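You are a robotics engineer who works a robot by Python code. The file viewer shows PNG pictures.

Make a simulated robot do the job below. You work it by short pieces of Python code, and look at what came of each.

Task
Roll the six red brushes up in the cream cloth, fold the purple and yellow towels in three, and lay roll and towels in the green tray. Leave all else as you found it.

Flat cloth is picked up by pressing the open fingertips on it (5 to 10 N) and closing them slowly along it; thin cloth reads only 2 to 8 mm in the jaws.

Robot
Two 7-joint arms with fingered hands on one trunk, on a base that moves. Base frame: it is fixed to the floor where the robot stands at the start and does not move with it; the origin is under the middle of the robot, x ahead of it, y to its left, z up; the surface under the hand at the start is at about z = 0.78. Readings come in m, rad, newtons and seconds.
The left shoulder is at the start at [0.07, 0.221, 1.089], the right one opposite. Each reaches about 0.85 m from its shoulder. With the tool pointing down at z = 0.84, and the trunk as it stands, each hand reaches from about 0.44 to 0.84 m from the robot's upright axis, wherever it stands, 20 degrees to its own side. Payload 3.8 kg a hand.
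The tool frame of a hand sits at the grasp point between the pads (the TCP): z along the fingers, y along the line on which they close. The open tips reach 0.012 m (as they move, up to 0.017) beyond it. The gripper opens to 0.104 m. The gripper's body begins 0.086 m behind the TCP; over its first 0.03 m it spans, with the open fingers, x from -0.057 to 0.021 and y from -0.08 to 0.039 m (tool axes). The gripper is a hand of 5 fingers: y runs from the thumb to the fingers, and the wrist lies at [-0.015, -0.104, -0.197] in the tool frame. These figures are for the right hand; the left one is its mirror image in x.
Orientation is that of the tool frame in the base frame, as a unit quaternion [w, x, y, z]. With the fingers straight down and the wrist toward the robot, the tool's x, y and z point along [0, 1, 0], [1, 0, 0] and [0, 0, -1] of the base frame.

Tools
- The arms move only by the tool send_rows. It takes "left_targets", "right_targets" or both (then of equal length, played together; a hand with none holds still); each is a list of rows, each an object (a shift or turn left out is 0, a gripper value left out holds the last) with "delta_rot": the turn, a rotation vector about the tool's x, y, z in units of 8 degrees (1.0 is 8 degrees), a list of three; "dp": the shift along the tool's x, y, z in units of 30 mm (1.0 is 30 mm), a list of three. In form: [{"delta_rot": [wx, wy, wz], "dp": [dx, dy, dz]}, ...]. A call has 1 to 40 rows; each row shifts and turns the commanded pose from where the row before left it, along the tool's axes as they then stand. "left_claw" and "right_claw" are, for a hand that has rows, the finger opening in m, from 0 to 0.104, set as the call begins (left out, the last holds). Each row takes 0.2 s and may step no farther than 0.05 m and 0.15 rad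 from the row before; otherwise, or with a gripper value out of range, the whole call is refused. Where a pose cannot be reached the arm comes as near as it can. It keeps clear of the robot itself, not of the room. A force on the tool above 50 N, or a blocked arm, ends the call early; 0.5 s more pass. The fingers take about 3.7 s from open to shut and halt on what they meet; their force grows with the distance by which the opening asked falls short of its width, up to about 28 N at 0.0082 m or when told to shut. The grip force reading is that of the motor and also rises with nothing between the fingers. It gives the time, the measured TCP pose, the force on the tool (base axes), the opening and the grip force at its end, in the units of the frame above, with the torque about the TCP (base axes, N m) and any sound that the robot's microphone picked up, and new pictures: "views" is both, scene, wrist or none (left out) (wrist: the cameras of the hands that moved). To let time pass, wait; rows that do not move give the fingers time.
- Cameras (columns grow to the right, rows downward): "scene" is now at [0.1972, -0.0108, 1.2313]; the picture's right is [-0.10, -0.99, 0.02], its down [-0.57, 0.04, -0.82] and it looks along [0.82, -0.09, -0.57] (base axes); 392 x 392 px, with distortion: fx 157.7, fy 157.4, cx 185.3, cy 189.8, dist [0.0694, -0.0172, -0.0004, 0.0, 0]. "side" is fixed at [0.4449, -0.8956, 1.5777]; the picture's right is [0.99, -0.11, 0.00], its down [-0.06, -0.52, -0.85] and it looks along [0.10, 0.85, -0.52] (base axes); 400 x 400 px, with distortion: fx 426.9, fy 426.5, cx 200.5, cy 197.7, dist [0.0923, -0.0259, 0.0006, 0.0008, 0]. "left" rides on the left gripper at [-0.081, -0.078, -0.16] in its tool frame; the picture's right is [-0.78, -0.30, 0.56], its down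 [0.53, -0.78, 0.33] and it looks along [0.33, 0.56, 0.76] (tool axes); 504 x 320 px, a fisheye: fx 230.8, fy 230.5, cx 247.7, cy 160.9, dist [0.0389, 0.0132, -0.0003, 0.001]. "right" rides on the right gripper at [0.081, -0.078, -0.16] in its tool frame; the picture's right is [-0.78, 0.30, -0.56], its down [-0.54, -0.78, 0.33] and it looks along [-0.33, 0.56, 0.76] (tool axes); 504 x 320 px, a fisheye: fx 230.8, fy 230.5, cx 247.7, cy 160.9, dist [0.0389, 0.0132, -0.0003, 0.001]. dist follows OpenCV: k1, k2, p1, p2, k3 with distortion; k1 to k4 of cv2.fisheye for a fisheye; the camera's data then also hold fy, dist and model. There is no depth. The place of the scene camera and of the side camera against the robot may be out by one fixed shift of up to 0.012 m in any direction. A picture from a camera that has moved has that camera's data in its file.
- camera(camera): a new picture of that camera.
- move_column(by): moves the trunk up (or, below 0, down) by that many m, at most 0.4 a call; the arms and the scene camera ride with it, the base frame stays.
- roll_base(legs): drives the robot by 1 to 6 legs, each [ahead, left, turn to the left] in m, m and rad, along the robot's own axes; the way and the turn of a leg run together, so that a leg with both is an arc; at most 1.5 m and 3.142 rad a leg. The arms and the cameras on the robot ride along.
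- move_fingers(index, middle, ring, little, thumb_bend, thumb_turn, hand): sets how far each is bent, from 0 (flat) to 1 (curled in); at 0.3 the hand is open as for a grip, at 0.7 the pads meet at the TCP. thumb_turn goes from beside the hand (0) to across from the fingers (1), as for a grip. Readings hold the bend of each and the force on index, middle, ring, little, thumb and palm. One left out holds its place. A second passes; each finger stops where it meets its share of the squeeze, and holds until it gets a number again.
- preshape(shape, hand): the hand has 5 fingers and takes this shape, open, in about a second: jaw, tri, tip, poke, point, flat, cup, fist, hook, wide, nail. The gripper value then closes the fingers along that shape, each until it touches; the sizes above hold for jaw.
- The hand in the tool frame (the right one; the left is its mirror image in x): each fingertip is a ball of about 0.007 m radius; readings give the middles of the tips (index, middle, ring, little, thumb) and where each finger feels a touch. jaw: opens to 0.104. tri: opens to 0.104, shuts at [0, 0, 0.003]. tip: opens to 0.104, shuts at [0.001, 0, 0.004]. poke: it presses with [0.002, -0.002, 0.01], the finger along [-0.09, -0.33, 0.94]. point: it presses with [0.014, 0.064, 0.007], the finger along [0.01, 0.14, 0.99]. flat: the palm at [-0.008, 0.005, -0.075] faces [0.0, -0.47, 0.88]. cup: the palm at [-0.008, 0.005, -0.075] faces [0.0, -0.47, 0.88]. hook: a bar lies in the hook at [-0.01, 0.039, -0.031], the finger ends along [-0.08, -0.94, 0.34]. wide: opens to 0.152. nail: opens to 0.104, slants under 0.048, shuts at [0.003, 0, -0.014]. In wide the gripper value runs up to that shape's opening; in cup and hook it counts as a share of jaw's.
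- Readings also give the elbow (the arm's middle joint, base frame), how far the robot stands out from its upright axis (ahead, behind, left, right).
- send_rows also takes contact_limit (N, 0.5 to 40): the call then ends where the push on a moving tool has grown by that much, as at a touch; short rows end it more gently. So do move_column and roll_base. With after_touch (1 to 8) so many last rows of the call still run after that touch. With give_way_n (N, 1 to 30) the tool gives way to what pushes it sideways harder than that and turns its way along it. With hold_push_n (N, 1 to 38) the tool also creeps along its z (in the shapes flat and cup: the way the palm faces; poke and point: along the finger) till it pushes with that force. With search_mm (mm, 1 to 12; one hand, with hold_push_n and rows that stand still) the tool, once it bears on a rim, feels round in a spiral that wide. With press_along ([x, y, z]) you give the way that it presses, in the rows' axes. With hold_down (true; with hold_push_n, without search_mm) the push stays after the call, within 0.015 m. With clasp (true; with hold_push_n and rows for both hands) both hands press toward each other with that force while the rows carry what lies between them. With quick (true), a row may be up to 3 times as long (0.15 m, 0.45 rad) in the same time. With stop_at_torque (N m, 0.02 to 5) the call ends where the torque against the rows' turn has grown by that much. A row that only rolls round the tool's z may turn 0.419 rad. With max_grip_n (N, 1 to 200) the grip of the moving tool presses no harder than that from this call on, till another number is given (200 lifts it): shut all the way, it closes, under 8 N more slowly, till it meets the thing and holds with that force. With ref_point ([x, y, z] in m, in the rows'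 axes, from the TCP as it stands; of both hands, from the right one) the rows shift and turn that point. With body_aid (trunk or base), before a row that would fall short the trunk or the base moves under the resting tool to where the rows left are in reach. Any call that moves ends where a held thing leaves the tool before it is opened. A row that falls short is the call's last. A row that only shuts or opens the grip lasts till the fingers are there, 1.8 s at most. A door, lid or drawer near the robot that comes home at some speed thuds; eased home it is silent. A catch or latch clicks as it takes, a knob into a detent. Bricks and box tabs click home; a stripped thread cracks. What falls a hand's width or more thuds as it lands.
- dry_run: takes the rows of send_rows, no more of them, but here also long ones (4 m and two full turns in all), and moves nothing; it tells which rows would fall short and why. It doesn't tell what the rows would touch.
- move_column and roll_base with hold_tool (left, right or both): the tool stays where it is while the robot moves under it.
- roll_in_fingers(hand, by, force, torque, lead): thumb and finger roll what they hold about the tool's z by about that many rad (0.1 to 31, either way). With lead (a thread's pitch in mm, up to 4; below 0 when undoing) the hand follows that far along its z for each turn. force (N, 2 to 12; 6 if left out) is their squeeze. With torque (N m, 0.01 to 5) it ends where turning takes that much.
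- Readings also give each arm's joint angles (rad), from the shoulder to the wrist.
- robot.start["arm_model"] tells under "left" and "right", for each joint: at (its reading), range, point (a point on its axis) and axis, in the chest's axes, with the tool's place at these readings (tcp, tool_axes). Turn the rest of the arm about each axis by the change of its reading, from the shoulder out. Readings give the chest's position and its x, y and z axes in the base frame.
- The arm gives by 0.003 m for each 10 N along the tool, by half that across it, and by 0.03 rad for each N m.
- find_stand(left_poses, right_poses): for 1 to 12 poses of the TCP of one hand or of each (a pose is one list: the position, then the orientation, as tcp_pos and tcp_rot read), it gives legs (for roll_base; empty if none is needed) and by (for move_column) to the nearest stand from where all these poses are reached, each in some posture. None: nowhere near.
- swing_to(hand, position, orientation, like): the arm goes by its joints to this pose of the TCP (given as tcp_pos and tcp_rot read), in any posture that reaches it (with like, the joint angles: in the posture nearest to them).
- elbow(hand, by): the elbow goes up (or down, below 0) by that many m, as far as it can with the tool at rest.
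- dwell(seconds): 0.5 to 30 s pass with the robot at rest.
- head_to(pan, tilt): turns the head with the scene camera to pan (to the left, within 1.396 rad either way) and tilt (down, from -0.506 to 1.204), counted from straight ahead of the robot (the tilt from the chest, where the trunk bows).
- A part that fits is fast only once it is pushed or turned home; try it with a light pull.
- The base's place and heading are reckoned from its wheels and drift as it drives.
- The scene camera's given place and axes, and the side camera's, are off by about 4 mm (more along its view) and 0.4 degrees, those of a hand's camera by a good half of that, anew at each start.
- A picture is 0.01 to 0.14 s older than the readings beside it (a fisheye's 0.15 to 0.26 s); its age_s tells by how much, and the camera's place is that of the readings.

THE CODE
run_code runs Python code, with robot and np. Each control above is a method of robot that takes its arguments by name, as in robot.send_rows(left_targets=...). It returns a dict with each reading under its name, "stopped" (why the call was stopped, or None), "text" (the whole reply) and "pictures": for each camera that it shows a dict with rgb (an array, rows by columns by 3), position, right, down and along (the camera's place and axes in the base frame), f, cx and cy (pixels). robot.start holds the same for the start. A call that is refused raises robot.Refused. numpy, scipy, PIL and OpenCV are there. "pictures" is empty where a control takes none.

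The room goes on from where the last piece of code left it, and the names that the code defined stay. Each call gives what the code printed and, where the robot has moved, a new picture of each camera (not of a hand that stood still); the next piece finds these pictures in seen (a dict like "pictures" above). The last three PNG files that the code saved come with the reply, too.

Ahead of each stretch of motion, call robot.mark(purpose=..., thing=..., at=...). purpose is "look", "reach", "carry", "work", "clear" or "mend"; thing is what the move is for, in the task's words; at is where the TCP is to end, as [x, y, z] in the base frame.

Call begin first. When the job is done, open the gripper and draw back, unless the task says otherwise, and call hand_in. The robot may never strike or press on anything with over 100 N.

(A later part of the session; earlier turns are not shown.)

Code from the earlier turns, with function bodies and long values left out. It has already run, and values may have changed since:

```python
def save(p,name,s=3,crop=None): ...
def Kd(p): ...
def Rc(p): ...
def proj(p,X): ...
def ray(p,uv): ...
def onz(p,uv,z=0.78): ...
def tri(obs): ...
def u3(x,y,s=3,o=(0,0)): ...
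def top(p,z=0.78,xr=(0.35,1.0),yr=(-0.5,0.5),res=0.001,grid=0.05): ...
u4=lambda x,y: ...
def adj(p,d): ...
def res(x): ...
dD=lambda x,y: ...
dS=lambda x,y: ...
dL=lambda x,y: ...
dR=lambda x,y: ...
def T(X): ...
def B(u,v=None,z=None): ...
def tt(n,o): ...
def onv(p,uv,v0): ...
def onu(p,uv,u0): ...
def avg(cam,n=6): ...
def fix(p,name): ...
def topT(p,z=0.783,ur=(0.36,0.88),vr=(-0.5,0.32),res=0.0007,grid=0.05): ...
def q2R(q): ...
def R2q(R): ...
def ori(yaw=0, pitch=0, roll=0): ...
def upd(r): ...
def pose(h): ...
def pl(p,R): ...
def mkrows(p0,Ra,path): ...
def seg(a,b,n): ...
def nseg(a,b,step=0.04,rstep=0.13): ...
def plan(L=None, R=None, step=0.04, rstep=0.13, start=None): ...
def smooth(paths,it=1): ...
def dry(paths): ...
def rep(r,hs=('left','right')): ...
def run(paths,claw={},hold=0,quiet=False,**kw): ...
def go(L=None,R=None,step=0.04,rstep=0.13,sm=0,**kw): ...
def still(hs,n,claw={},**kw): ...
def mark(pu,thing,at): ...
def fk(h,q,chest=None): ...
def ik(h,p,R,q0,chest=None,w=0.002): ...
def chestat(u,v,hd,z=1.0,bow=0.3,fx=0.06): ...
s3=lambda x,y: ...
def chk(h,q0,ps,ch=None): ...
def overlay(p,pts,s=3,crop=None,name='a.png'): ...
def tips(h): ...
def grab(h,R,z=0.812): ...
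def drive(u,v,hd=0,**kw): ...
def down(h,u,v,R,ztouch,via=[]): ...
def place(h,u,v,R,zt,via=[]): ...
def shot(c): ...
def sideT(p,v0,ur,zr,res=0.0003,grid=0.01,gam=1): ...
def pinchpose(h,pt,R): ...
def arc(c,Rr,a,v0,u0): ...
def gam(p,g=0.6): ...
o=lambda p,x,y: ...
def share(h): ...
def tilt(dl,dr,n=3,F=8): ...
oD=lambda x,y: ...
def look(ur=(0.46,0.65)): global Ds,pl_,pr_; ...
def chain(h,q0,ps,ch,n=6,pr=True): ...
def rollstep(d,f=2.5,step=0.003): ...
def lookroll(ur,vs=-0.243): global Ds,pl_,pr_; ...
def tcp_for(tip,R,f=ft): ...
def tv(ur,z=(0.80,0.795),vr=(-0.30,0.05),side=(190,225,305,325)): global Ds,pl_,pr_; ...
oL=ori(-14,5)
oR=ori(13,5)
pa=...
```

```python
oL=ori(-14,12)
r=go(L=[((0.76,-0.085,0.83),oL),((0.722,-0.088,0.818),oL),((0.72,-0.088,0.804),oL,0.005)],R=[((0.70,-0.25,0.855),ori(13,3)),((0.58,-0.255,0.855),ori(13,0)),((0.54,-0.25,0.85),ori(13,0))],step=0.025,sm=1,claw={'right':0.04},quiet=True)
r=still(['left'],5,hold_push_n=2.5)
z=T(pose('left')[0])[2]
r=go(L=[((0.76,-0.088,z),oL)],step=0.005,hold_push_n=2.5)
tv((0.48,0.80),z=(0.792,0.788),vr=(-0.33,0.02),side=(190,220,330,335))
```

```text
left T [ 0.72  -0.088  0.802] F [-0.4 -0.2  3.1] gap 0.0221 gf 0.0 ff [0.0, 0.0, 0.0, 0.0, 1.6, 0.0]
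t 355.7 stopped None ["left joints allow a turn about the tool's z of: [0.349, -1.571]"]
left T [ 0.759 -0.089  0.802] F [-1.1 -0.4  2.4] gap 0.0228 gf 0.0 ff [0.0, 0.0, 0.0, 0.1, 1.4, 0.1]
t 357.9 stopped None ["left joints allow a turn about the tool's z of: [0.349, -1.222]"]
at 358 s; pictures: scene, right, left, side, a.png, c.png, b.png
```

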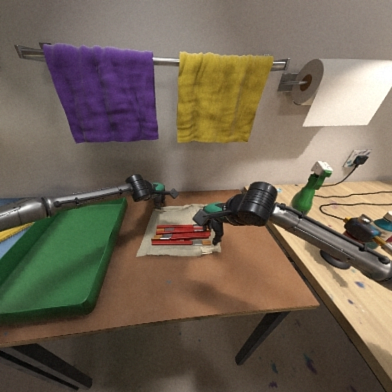

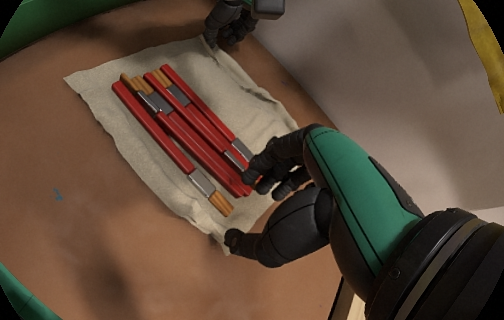

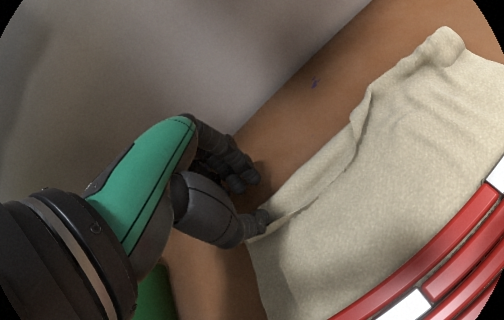

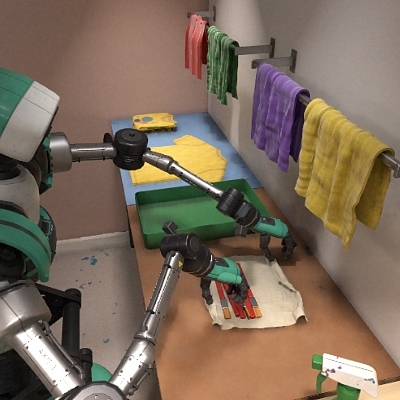

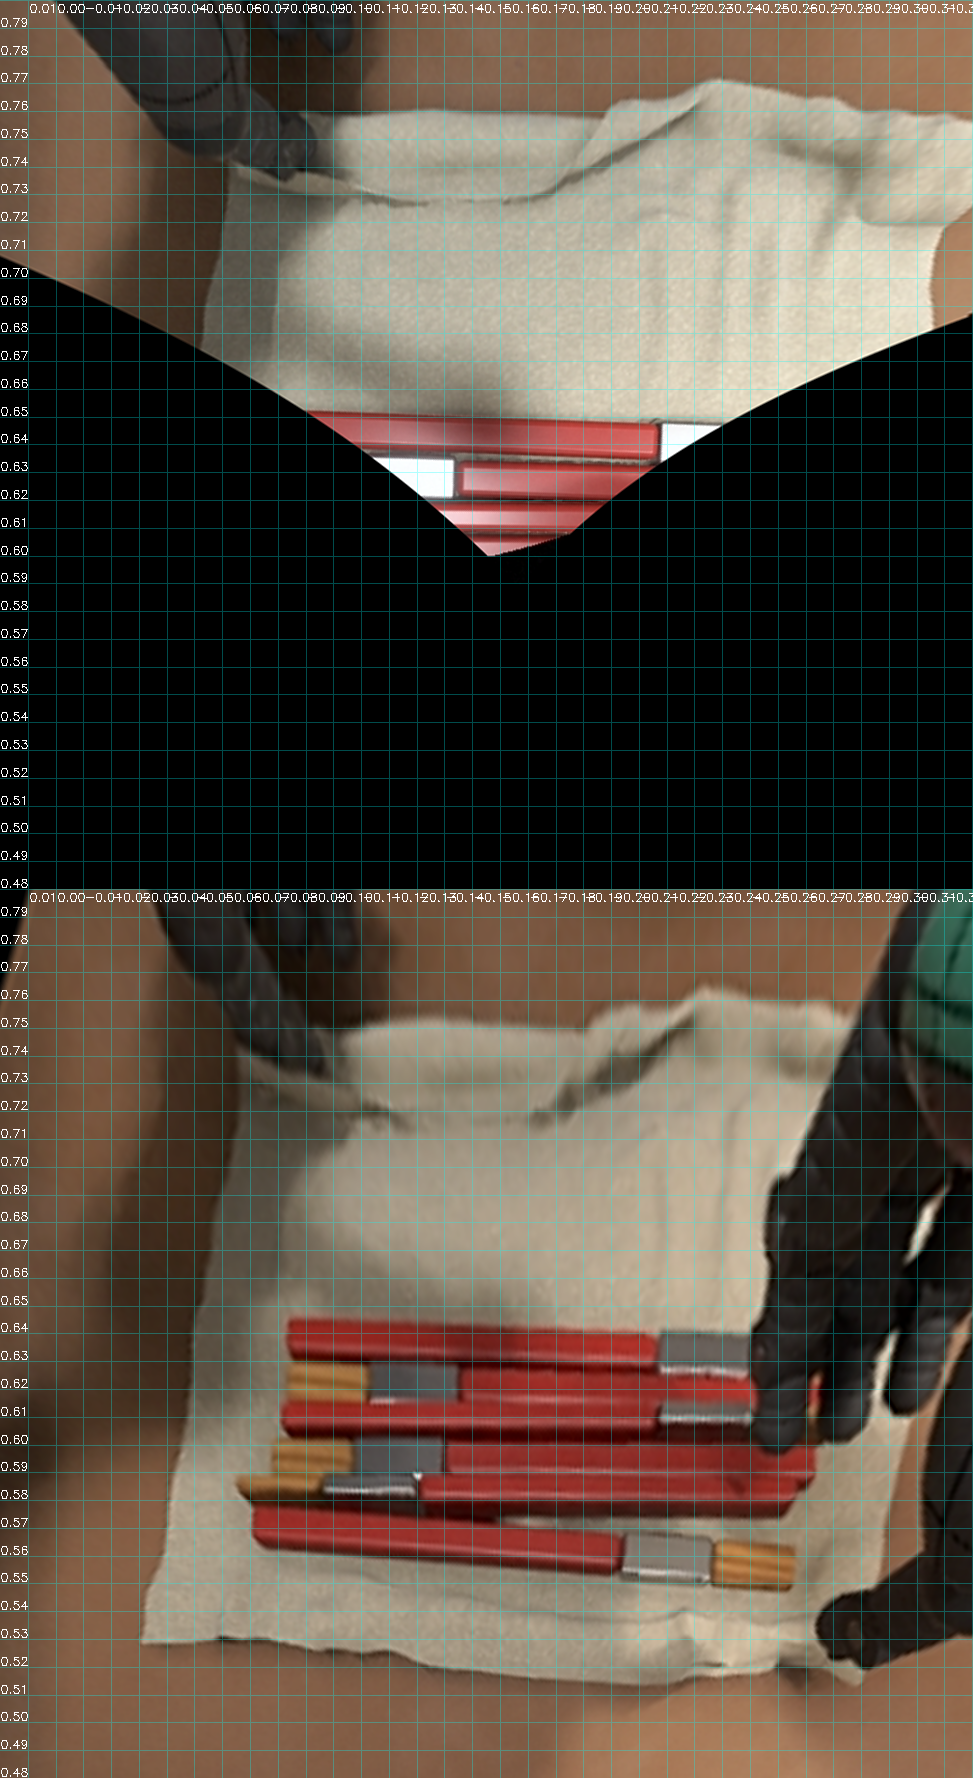

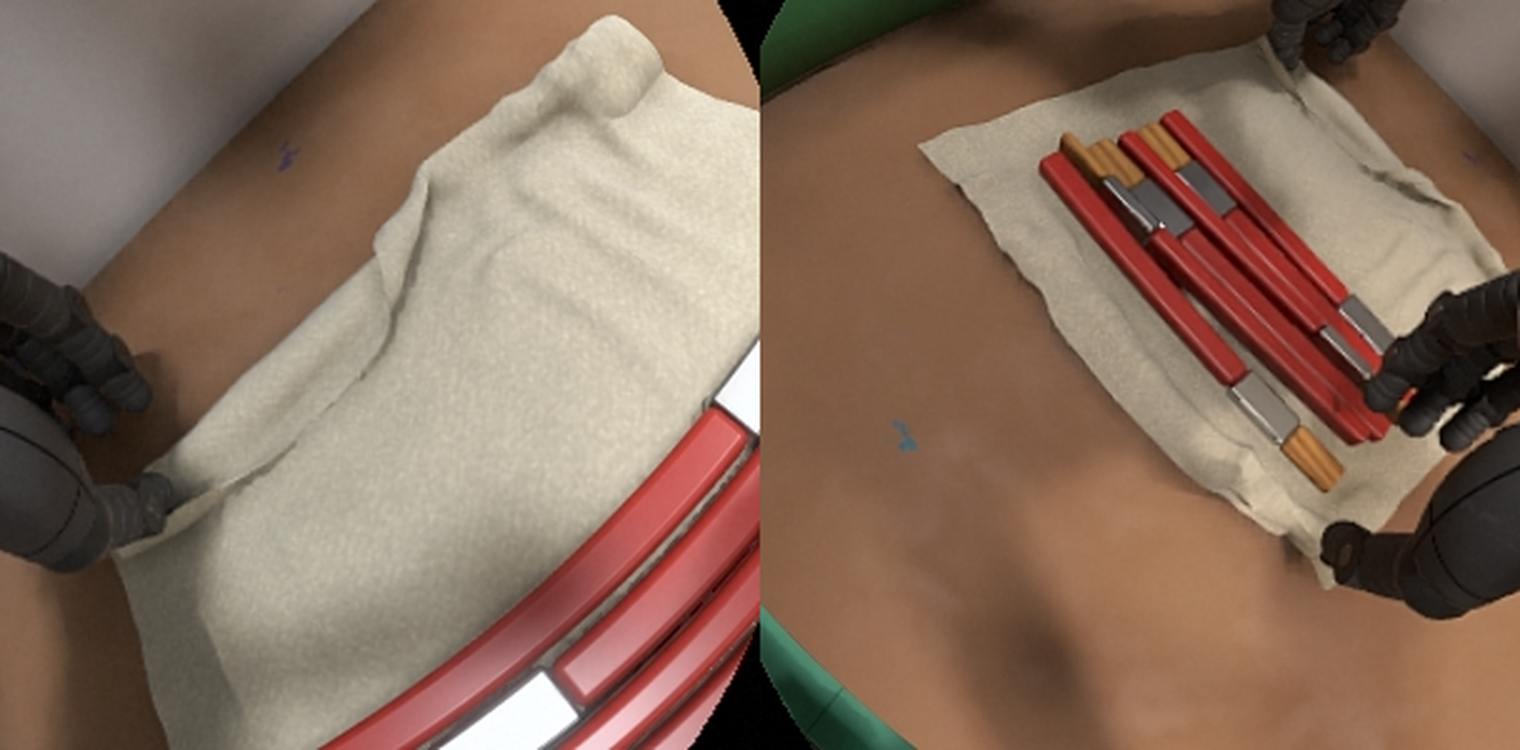

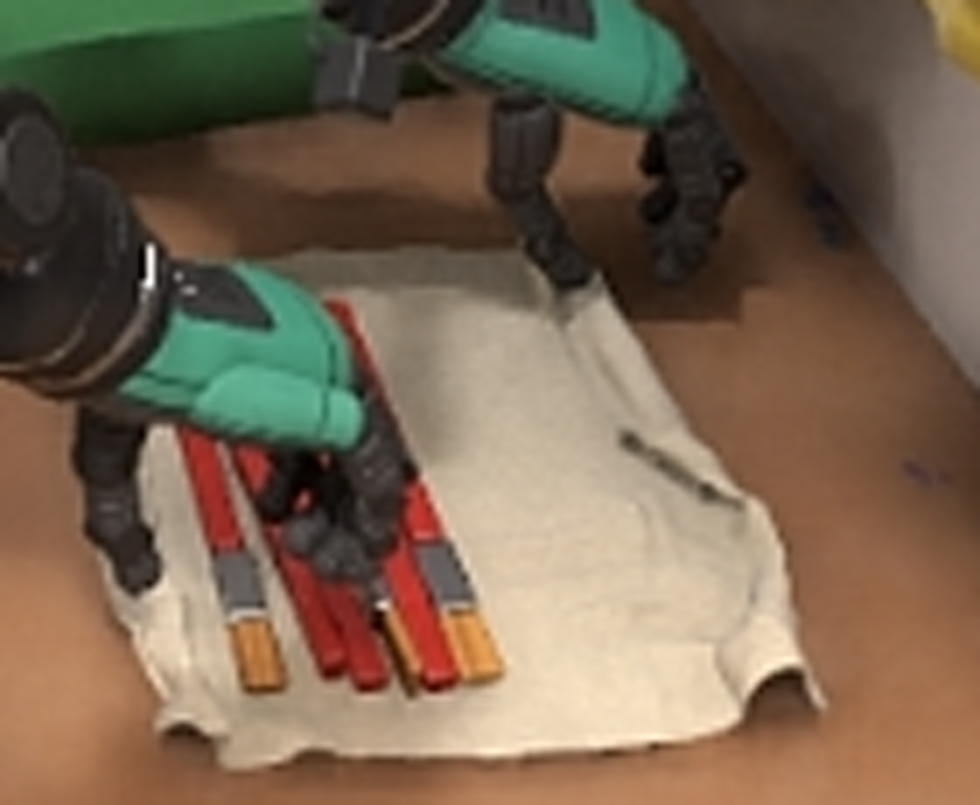

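```python
r=go(L=[((0.762,-0.089,0.8035),oL),((0.80,-0.089,0.803),oL),((0.802,-0.089,0.822),oL)],step=0.006,quiet=True)
mark('reach','cream cloth',(0.56,-0.043,0.80))
r=go(L=[((0.77,-0.085,0.85),ori(-14,8)),((0.62,-0.055,0.86),ori(-14,2)),((0.562,-0.045,0.84),ori(-12,0))],R=[((0.54,-0.25,0.85),ori(13,0)),((0.542,-0.262,0.846),ori(8,0)),((0.545,-0.27,0.836),ori(5,0))],step=0.035,sm=1,claw={'left':0.03,'right':0.03},hold=1)
tv((0.49,0.81),z=(0.790,0.786),vr=(-0.33,0.02),side=(190,220,330,335))
```

```text
left T [ 0.561 -0.045  0.841] F [ 0.2 -0.5  0.1] gap 0.0299 gf 0.1 ff [0.0, 0.0, 0.0, 0.0, 0.0, 0.1]
right T [ 0.545 -0.27   0.836] F [-0.  -0.2 -0.1] gap 0.0299 gf 0.0 ff [0.1, 0.1, 0.0, 0.1, 0.0, 0.0]
t 363.0 stopped None ["left joints allow a turn about the tool's z of: [3.665, -2.094]", "right joints allow a turn about the tool's z of: [2.094, -3.84]"]
at 363 s; pictures: scene, right, left, side, a.png, c.png, b.png
```

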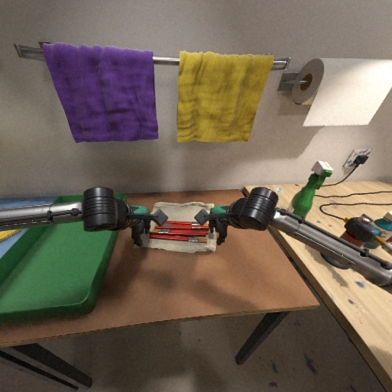

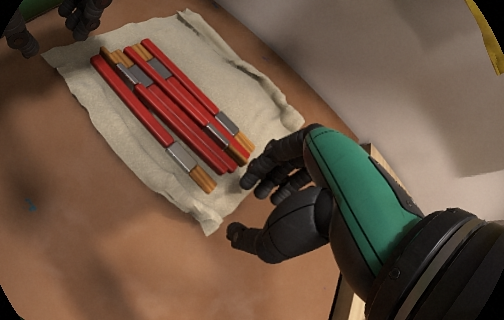

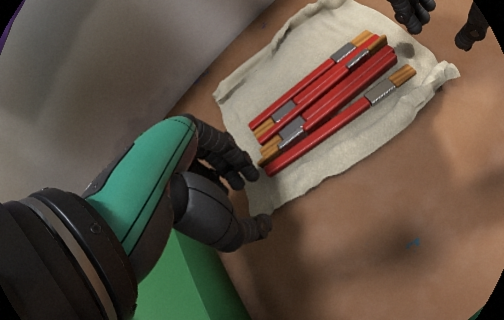

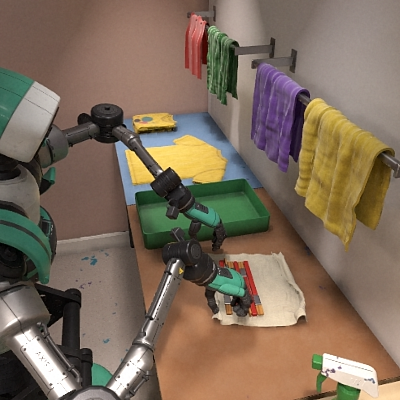

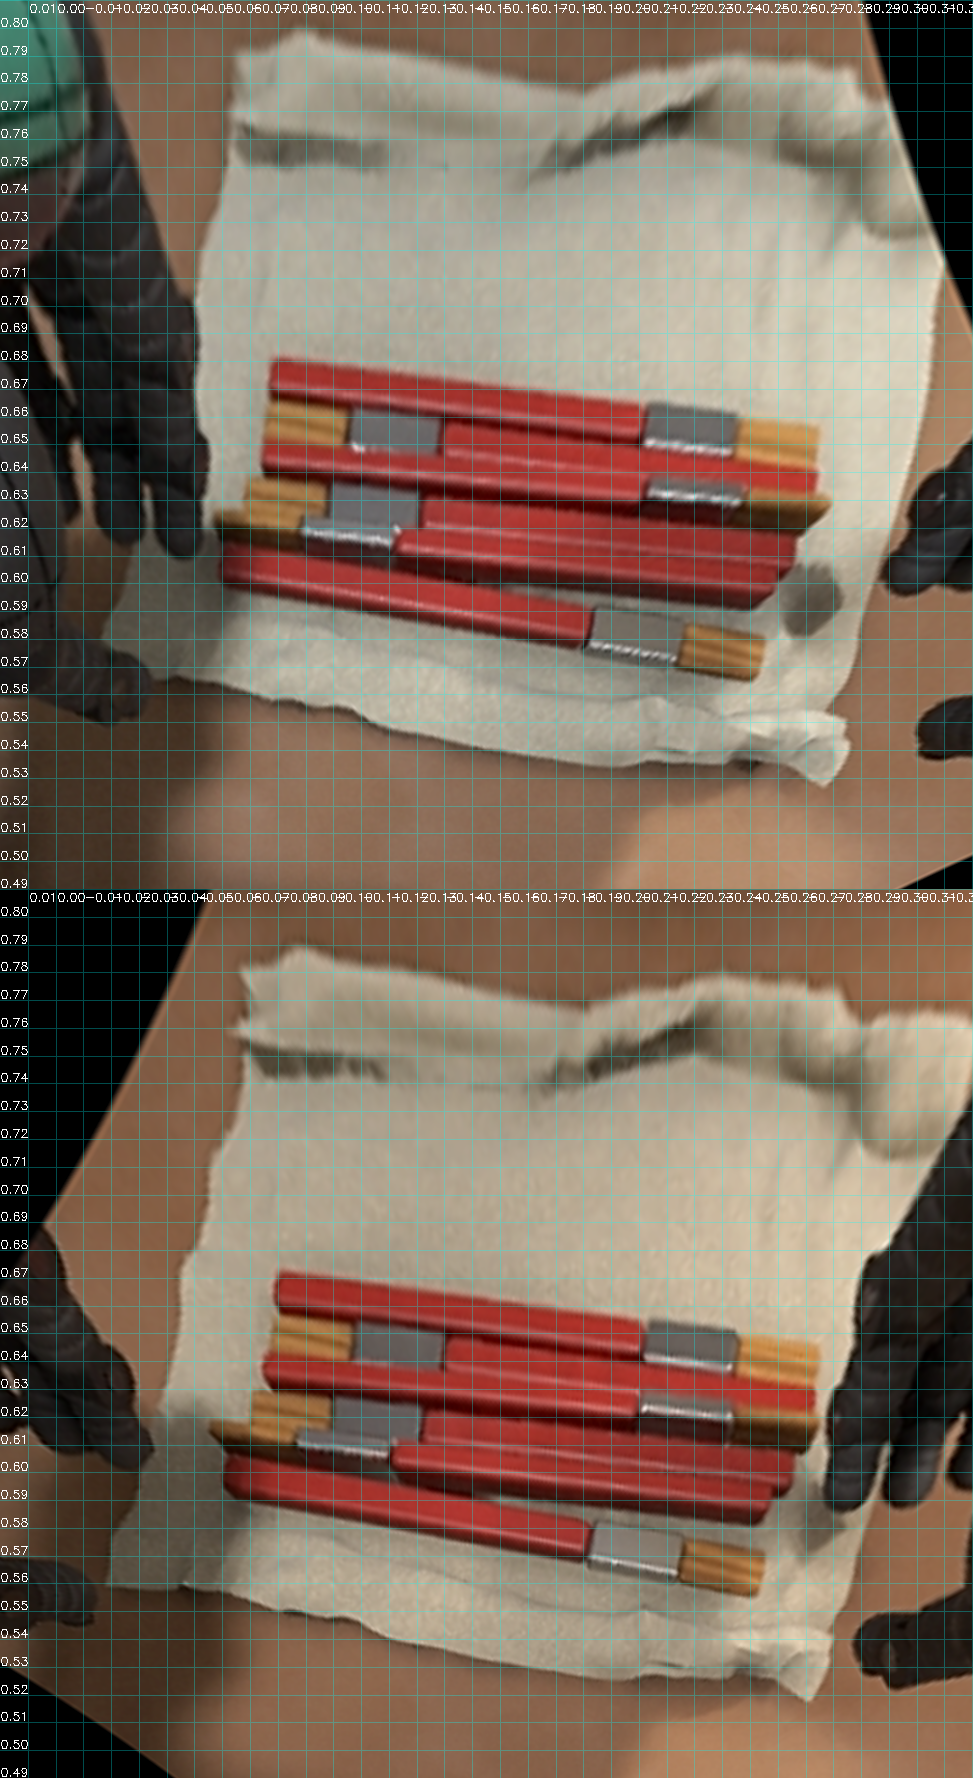

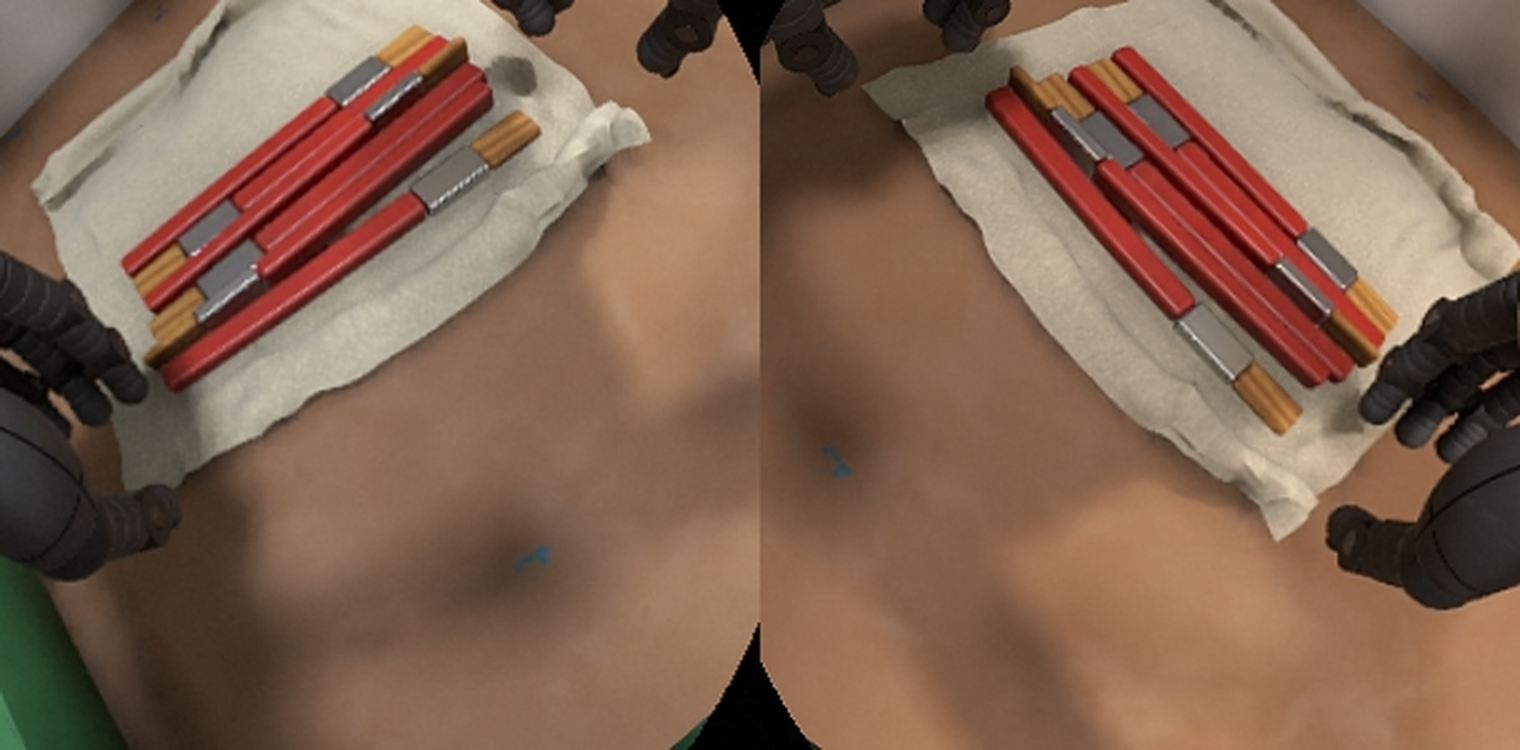

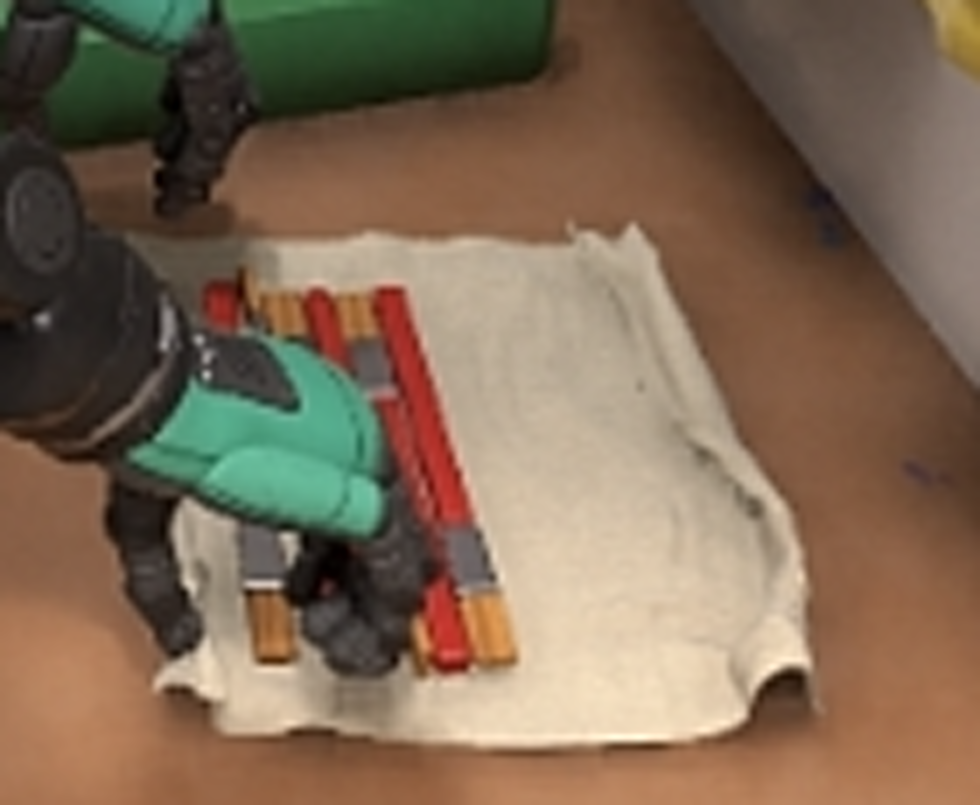

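```python
oL=ori(-9,0);oR=ori(-3,0)
r=go(L=[((0.589,-0.027,0.815),oL)],R=[((0.533,-0.259,0.811),oR)],step=0.01,quiet=True)
r=go(L=[((0.589,-0.027,0.799),oL)],R=[((0.533,-0.259,0.795),oR)],step=0.004,contact_limit=4)
print(T(tips('left')),T(tips('right')))
tv((0.49,0.69),z=(0.790,0.786),vr=(-0.33,0.02),side=(190,220,330,335))
```

```text
left T [ 0.589 -0.026  0.8  ] F [ 0.4 -0.3  0.2] gap 0.0299 gf 0.1 ff [0.1, 0.1, 0.1, 0.0, 0.1, 0.0]
right T [ 0.533 -0.259  0.795] F [-0.1 -0.3  0.2] gap 0.0299 gf 0.0 ff [0.0, 0.0, 0.1, 0.1, 0.0, 0.1]
t 365.9 stopped None ["left joints allow a turn about the tool's z of: [3.491, -2.269]", "right joints allow a turn about the tool's z of: [0.698, -4.014]"]
[[ 0.61  -0.036  0.795]
 [ 0.613 -0.019  0.796]
 [ 0.616 -0.003  0.799]
 [ 0.622  0.011  0.812]
 [ 0.567 -0.022  0.796]] [[ 0.555 -0.254  0.791]
 [ 0.554 -0.271  0.79 ]
 [ 0.554 -0.287  0.794]
 [ 0.555 -0.303  0.807]
 [ 0.51  -0.258  0.791]]
at 366 s; pictures: scene, right, left, side, a.png, c.png, b.png
```

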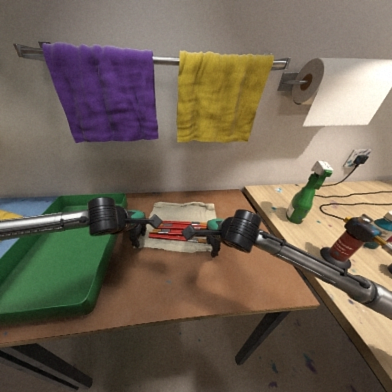

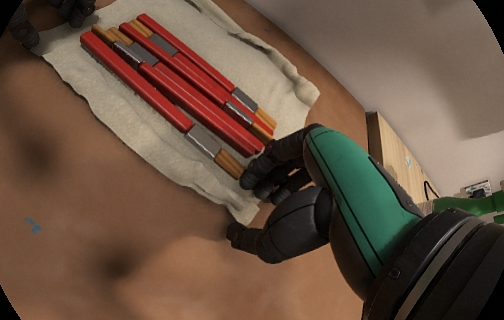

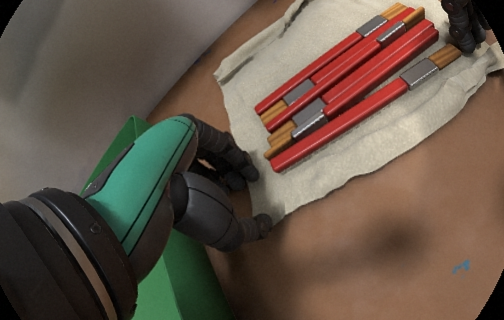

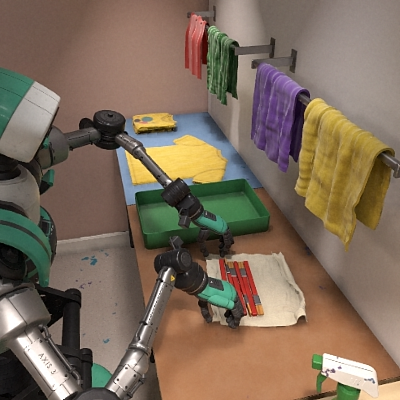

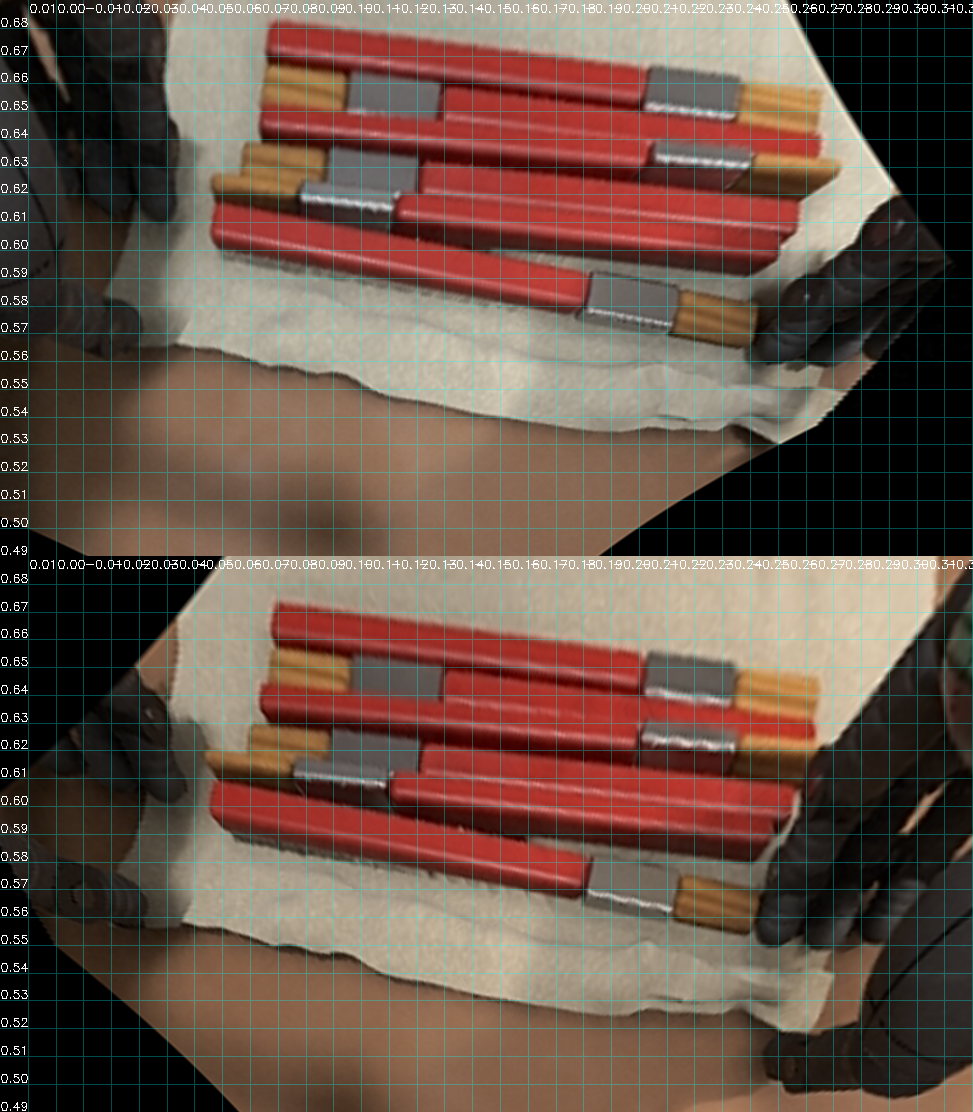

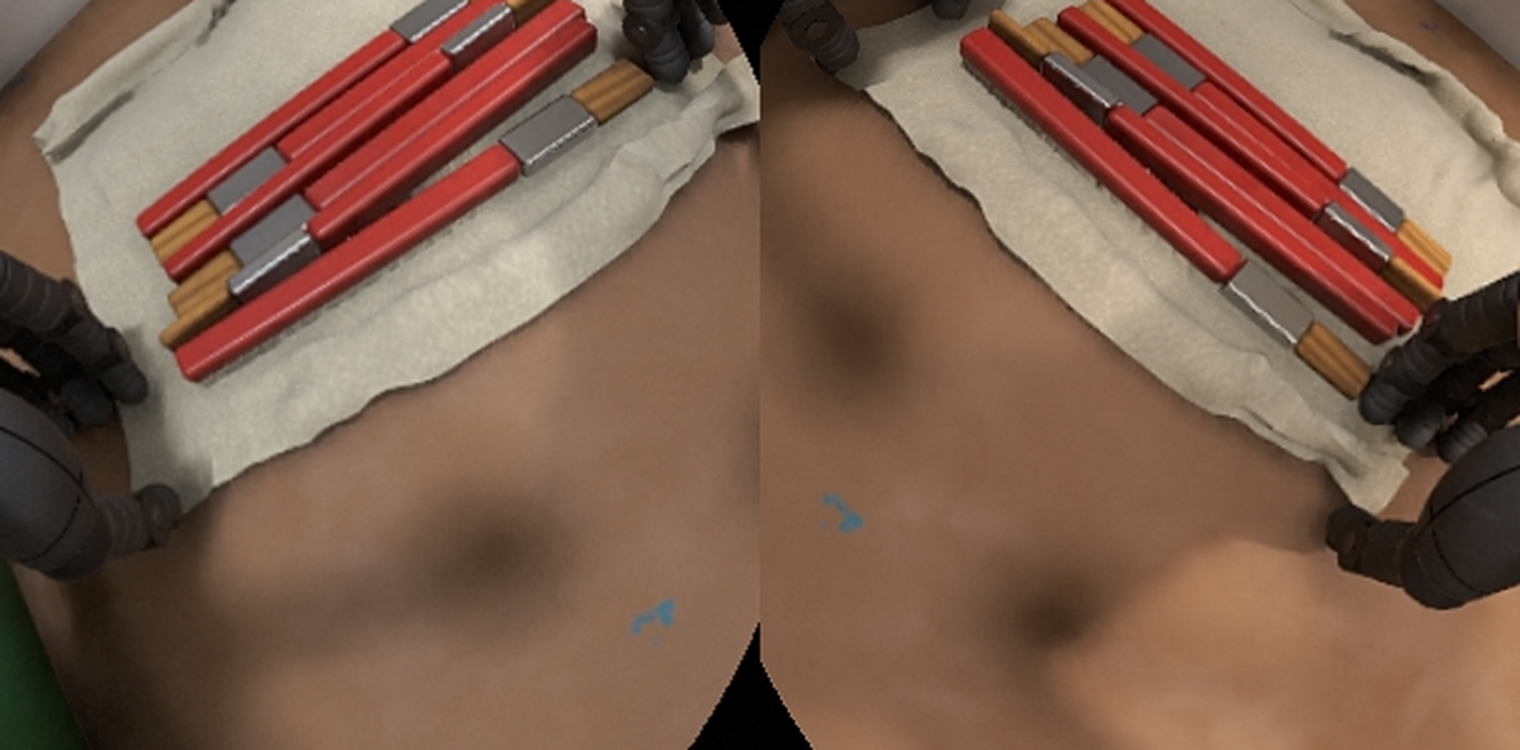

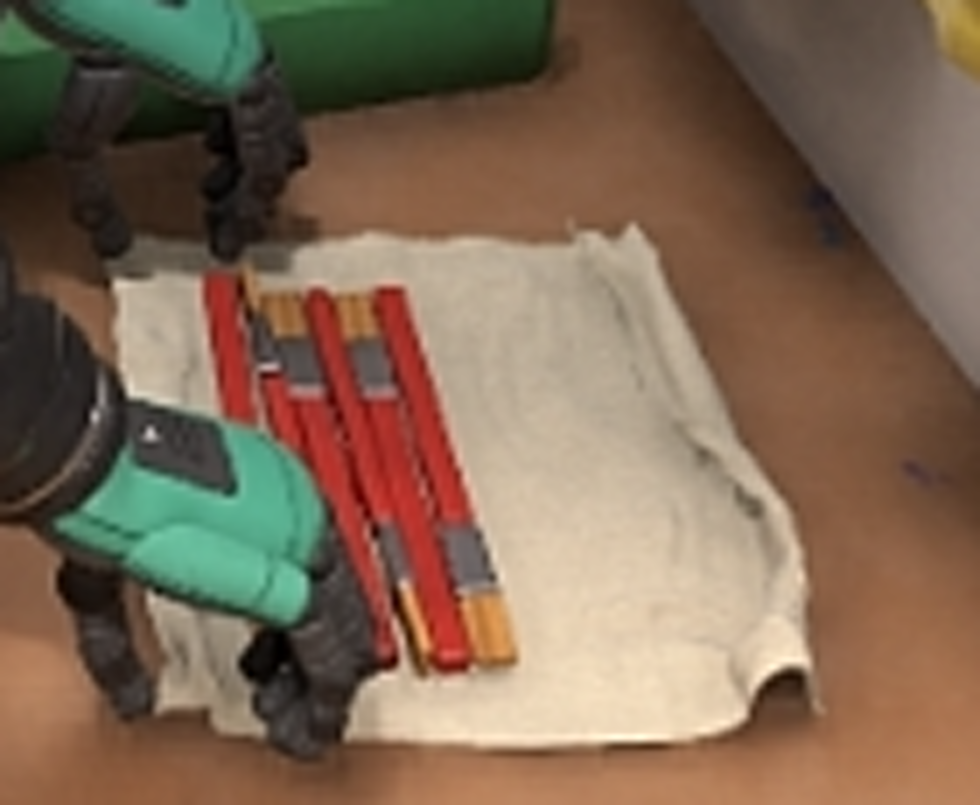

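```python
mark('work','cream cloth',(0.60,-0.031,0.84))
r=go(L=[((0.590,-0.030,0.799),oL)],R=[((0.534,-0.259,0.795),oR)],step=0.004,quiet=True)
r=still(['left','right'],5,hold_push_n=5)
print(share('left'),share('right'))
r=still(['left','right'],8,claw={'left':0.0,'right':0.0},max_grip_n=12,hold_push_n=5)
r=go(L=[((0.596,-0.031,0.822),oL)],R=[((0.545,-0.26,0.818),oR)],step=0.006,hold=2)
tv((0.49,0.69),z=(0.790,0.786),vr=(-0.33,0.02),side=(190,220,330,335))
```

```text
left T [ 0.591 -0.031  0.797] F [ 0.8 -0.7  5.9] gap 0.0299 gf 0.1 ff [0.1, 0.0, 0.0, 0.0, 0.1, 0.1]
right T [ 0.534 -0.259  0.794] F [ 0.1 -0.6  4.7] gap 0.0283 gf 0.0 ff [1.1, 0.0, 0.1, 0.1, 0.0, 0.0]
t 368.0 stopped None ["left joints allow a turn about the tool's z of: [3.491, -2.269]", "right joints allow a turn about the tool's z of: [0.698, -4.014]"]
0.001696734074730673 0.030819248679756932
left T [ 0.589 -0.031  0.798] F [-0.2  0.1  4. ] gap 0.0 gf 11.6 ff [0.0, 0.1, 0.1, 0.1, 0.0, 0.0]
right T [ 0.534 -0.258  0.794] F [ 0.5 -0.4  5.2] gap 0.0 gf 12.1 ff [0.0, 0.0, 0.0, 0.1, 0.0, 0.0]
t 371.7 stopped None ["left joints allow a turn about the tool's z of: [3.491, -2.269]", "right joints allow a turn about the tool's z of: [0.698, -4.014]"]
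left T [ 0.597 -0.03   0.82 ] F [ 0.3 -0.3 -0.1] gap 0.0 gf 3.0 ff [0.0, 0.0, 0.0, 0.1, 0.0, 0.1]
right T [ 0.545 -0.26   0.815] F [-0.  -0.3 -0.2] gap 0.0 gf 12.0 ff [0.0, 0.1, 0.0, 0.0, 0.0, 0.0]
t 373.5 stopped None ["left joints allow a turn about the tool's z of: [3.316, -2.269]", "right joints allow a turn about the tool's z of: [1.745, -3.84]"]
at 375 s; pictures: scene, right, left, side, a.png, c.png, b.png
```

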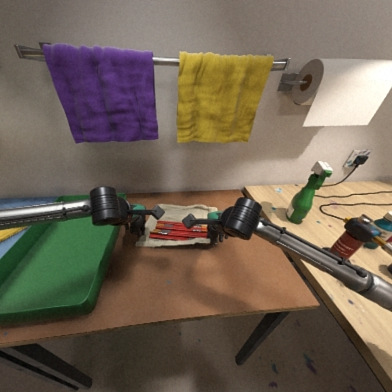

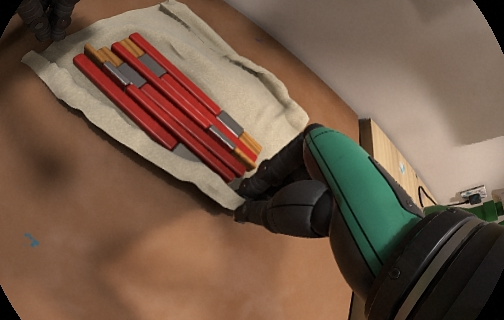

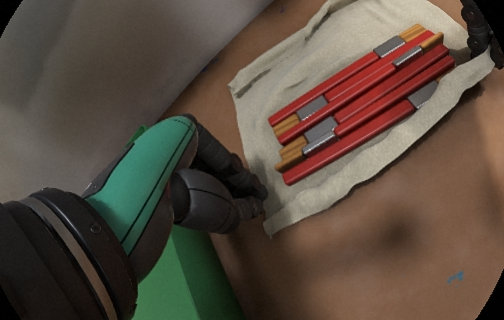

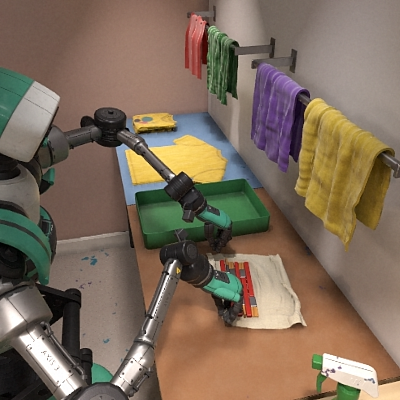

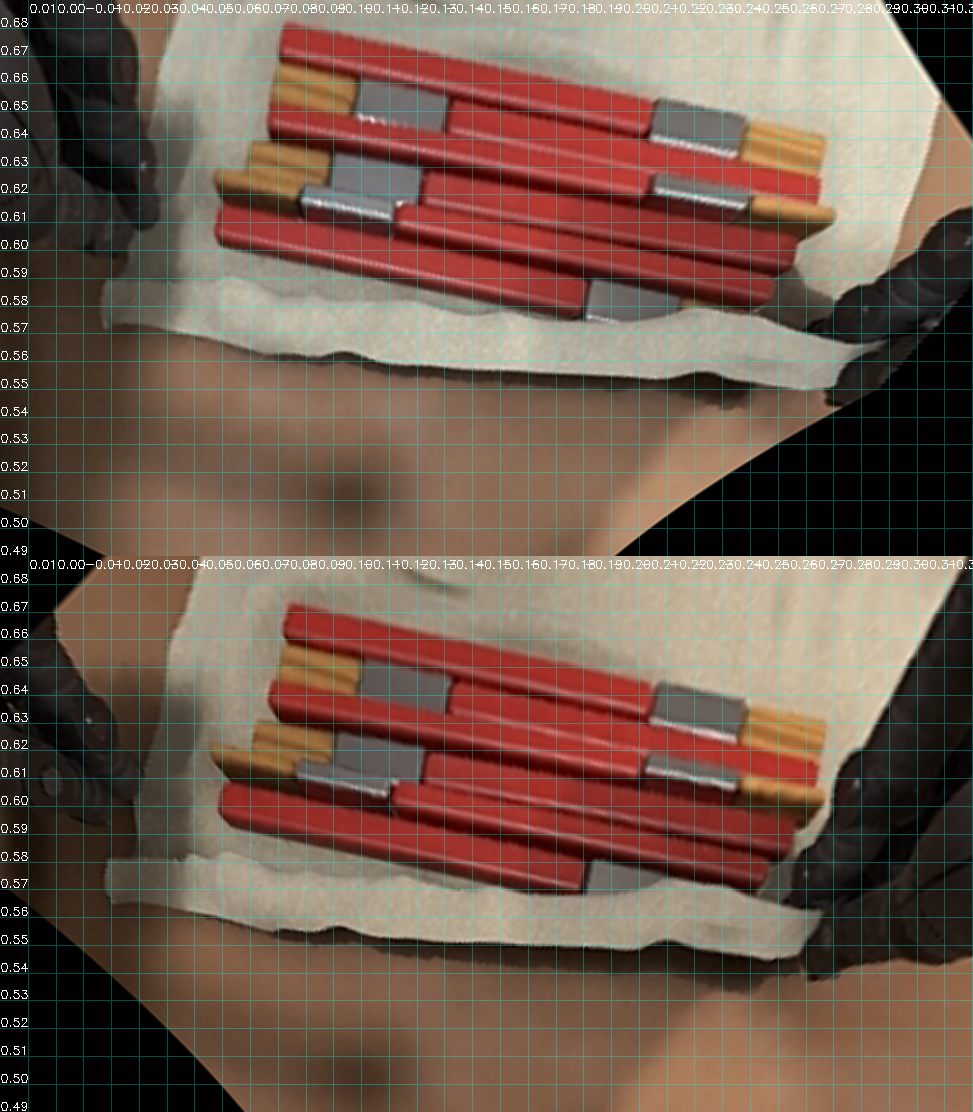

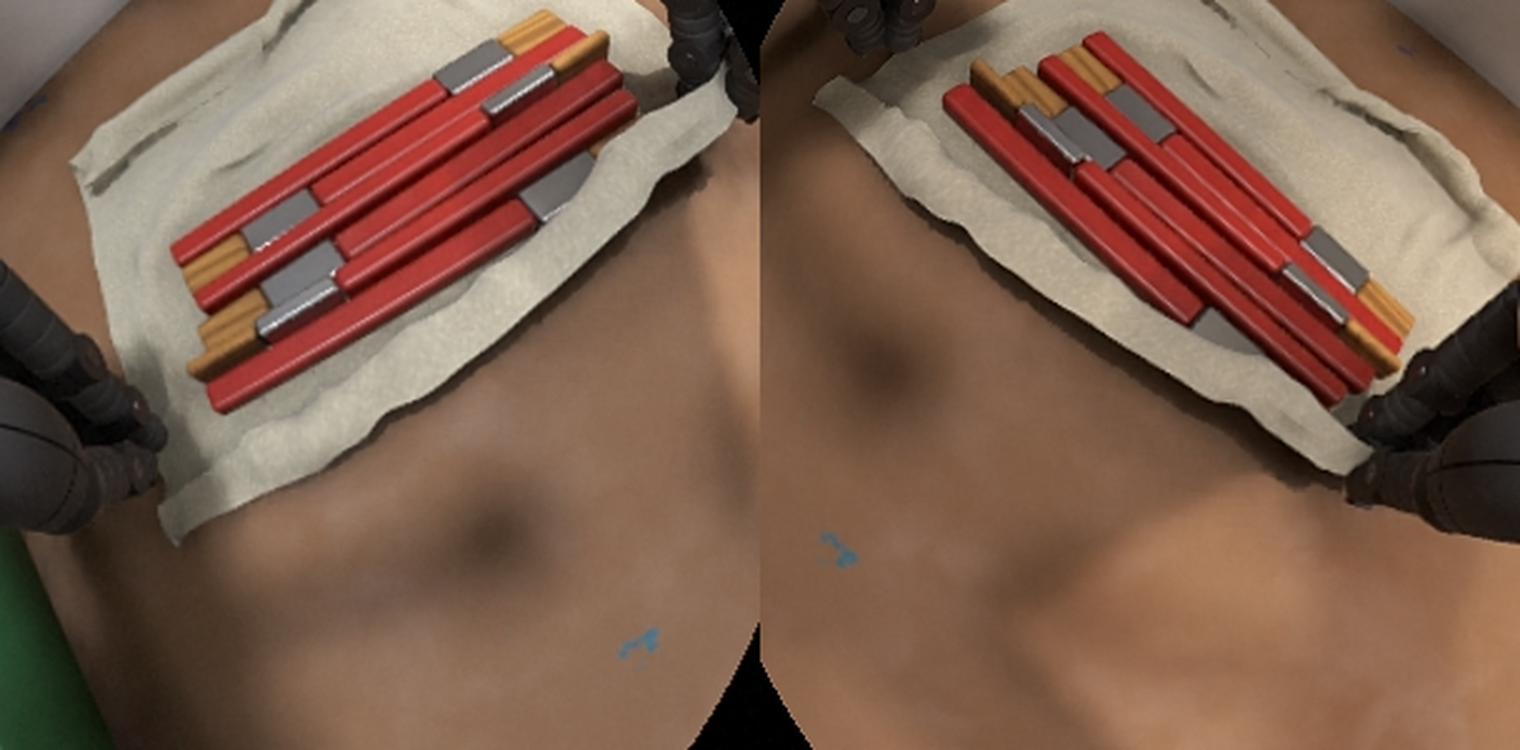

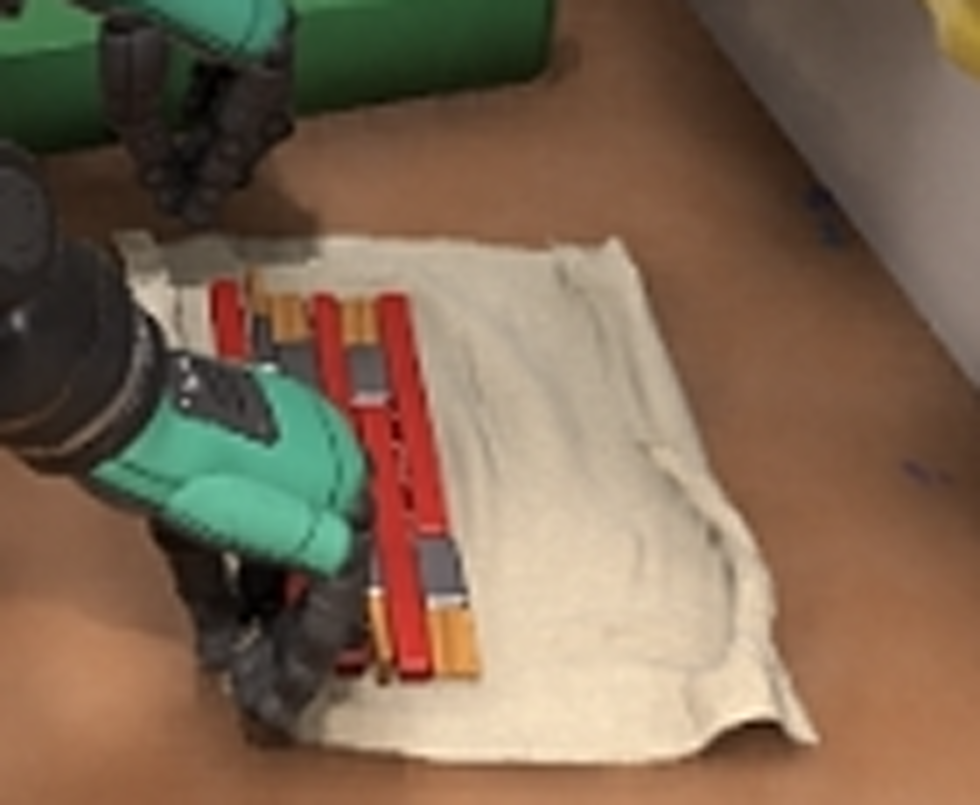

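```python
r=go(L=[((0.578,-0.029,0.822),oL)],step=0.004,claw={'left':0.028},quiet=True)
r=go(L=[((0.578,-0.029,0.799),oL)],step=0.005,contact_limit=3)
r=still(['left'],3,hold_push_n=3,quiet=True)
r=still(['left'],8,claw={'left':0.0},max_grip_n=12,hold_push_n=3)
r=go(L=[((0.588,-0.03,0.82),oL)],step=0.006,hold=2)
tv((0.49,0.69),z=(0.790,0.786),vr=(-0.33,0.02),side=(190,220,330,335))
```

```text
left T [ 0.578 -0.029  0.799] F [ 0.2 -0.   0.4] gap 0.0285 gf 0.0 ff [0.1, 0.0, 0.1, 0.1, 0.1, 0.0]
t 380.0 stopped None ["left joints allow a turn about the tool's z of: [3.491, -2.094]"]
left T [ 0.578 -0.029  0.797] F [-0.  -0.3  2.7] gap 0.0 gf 13.0 ff [0.1, 0.0, 0.0, 0.1, 0.0, 0.1]
t 384.6 stopped None ["left joints allow a turn about the tool's z of: [3.491, -2.094]"]
left T [ 0.588 -0.03   0.818] F [ 0.4 -0.5  0. ] gap 0.0 gf 12.1 ff [0.1, 0.0, 0.1, 0.0, 0.0, 0.0]
t 386.2 stopped None ["left joints allow a turn about the tool's z of: [3.491, -2.269]"]
at 386 s; pictures: scene, left, side, a.png, c.png, b.png
```

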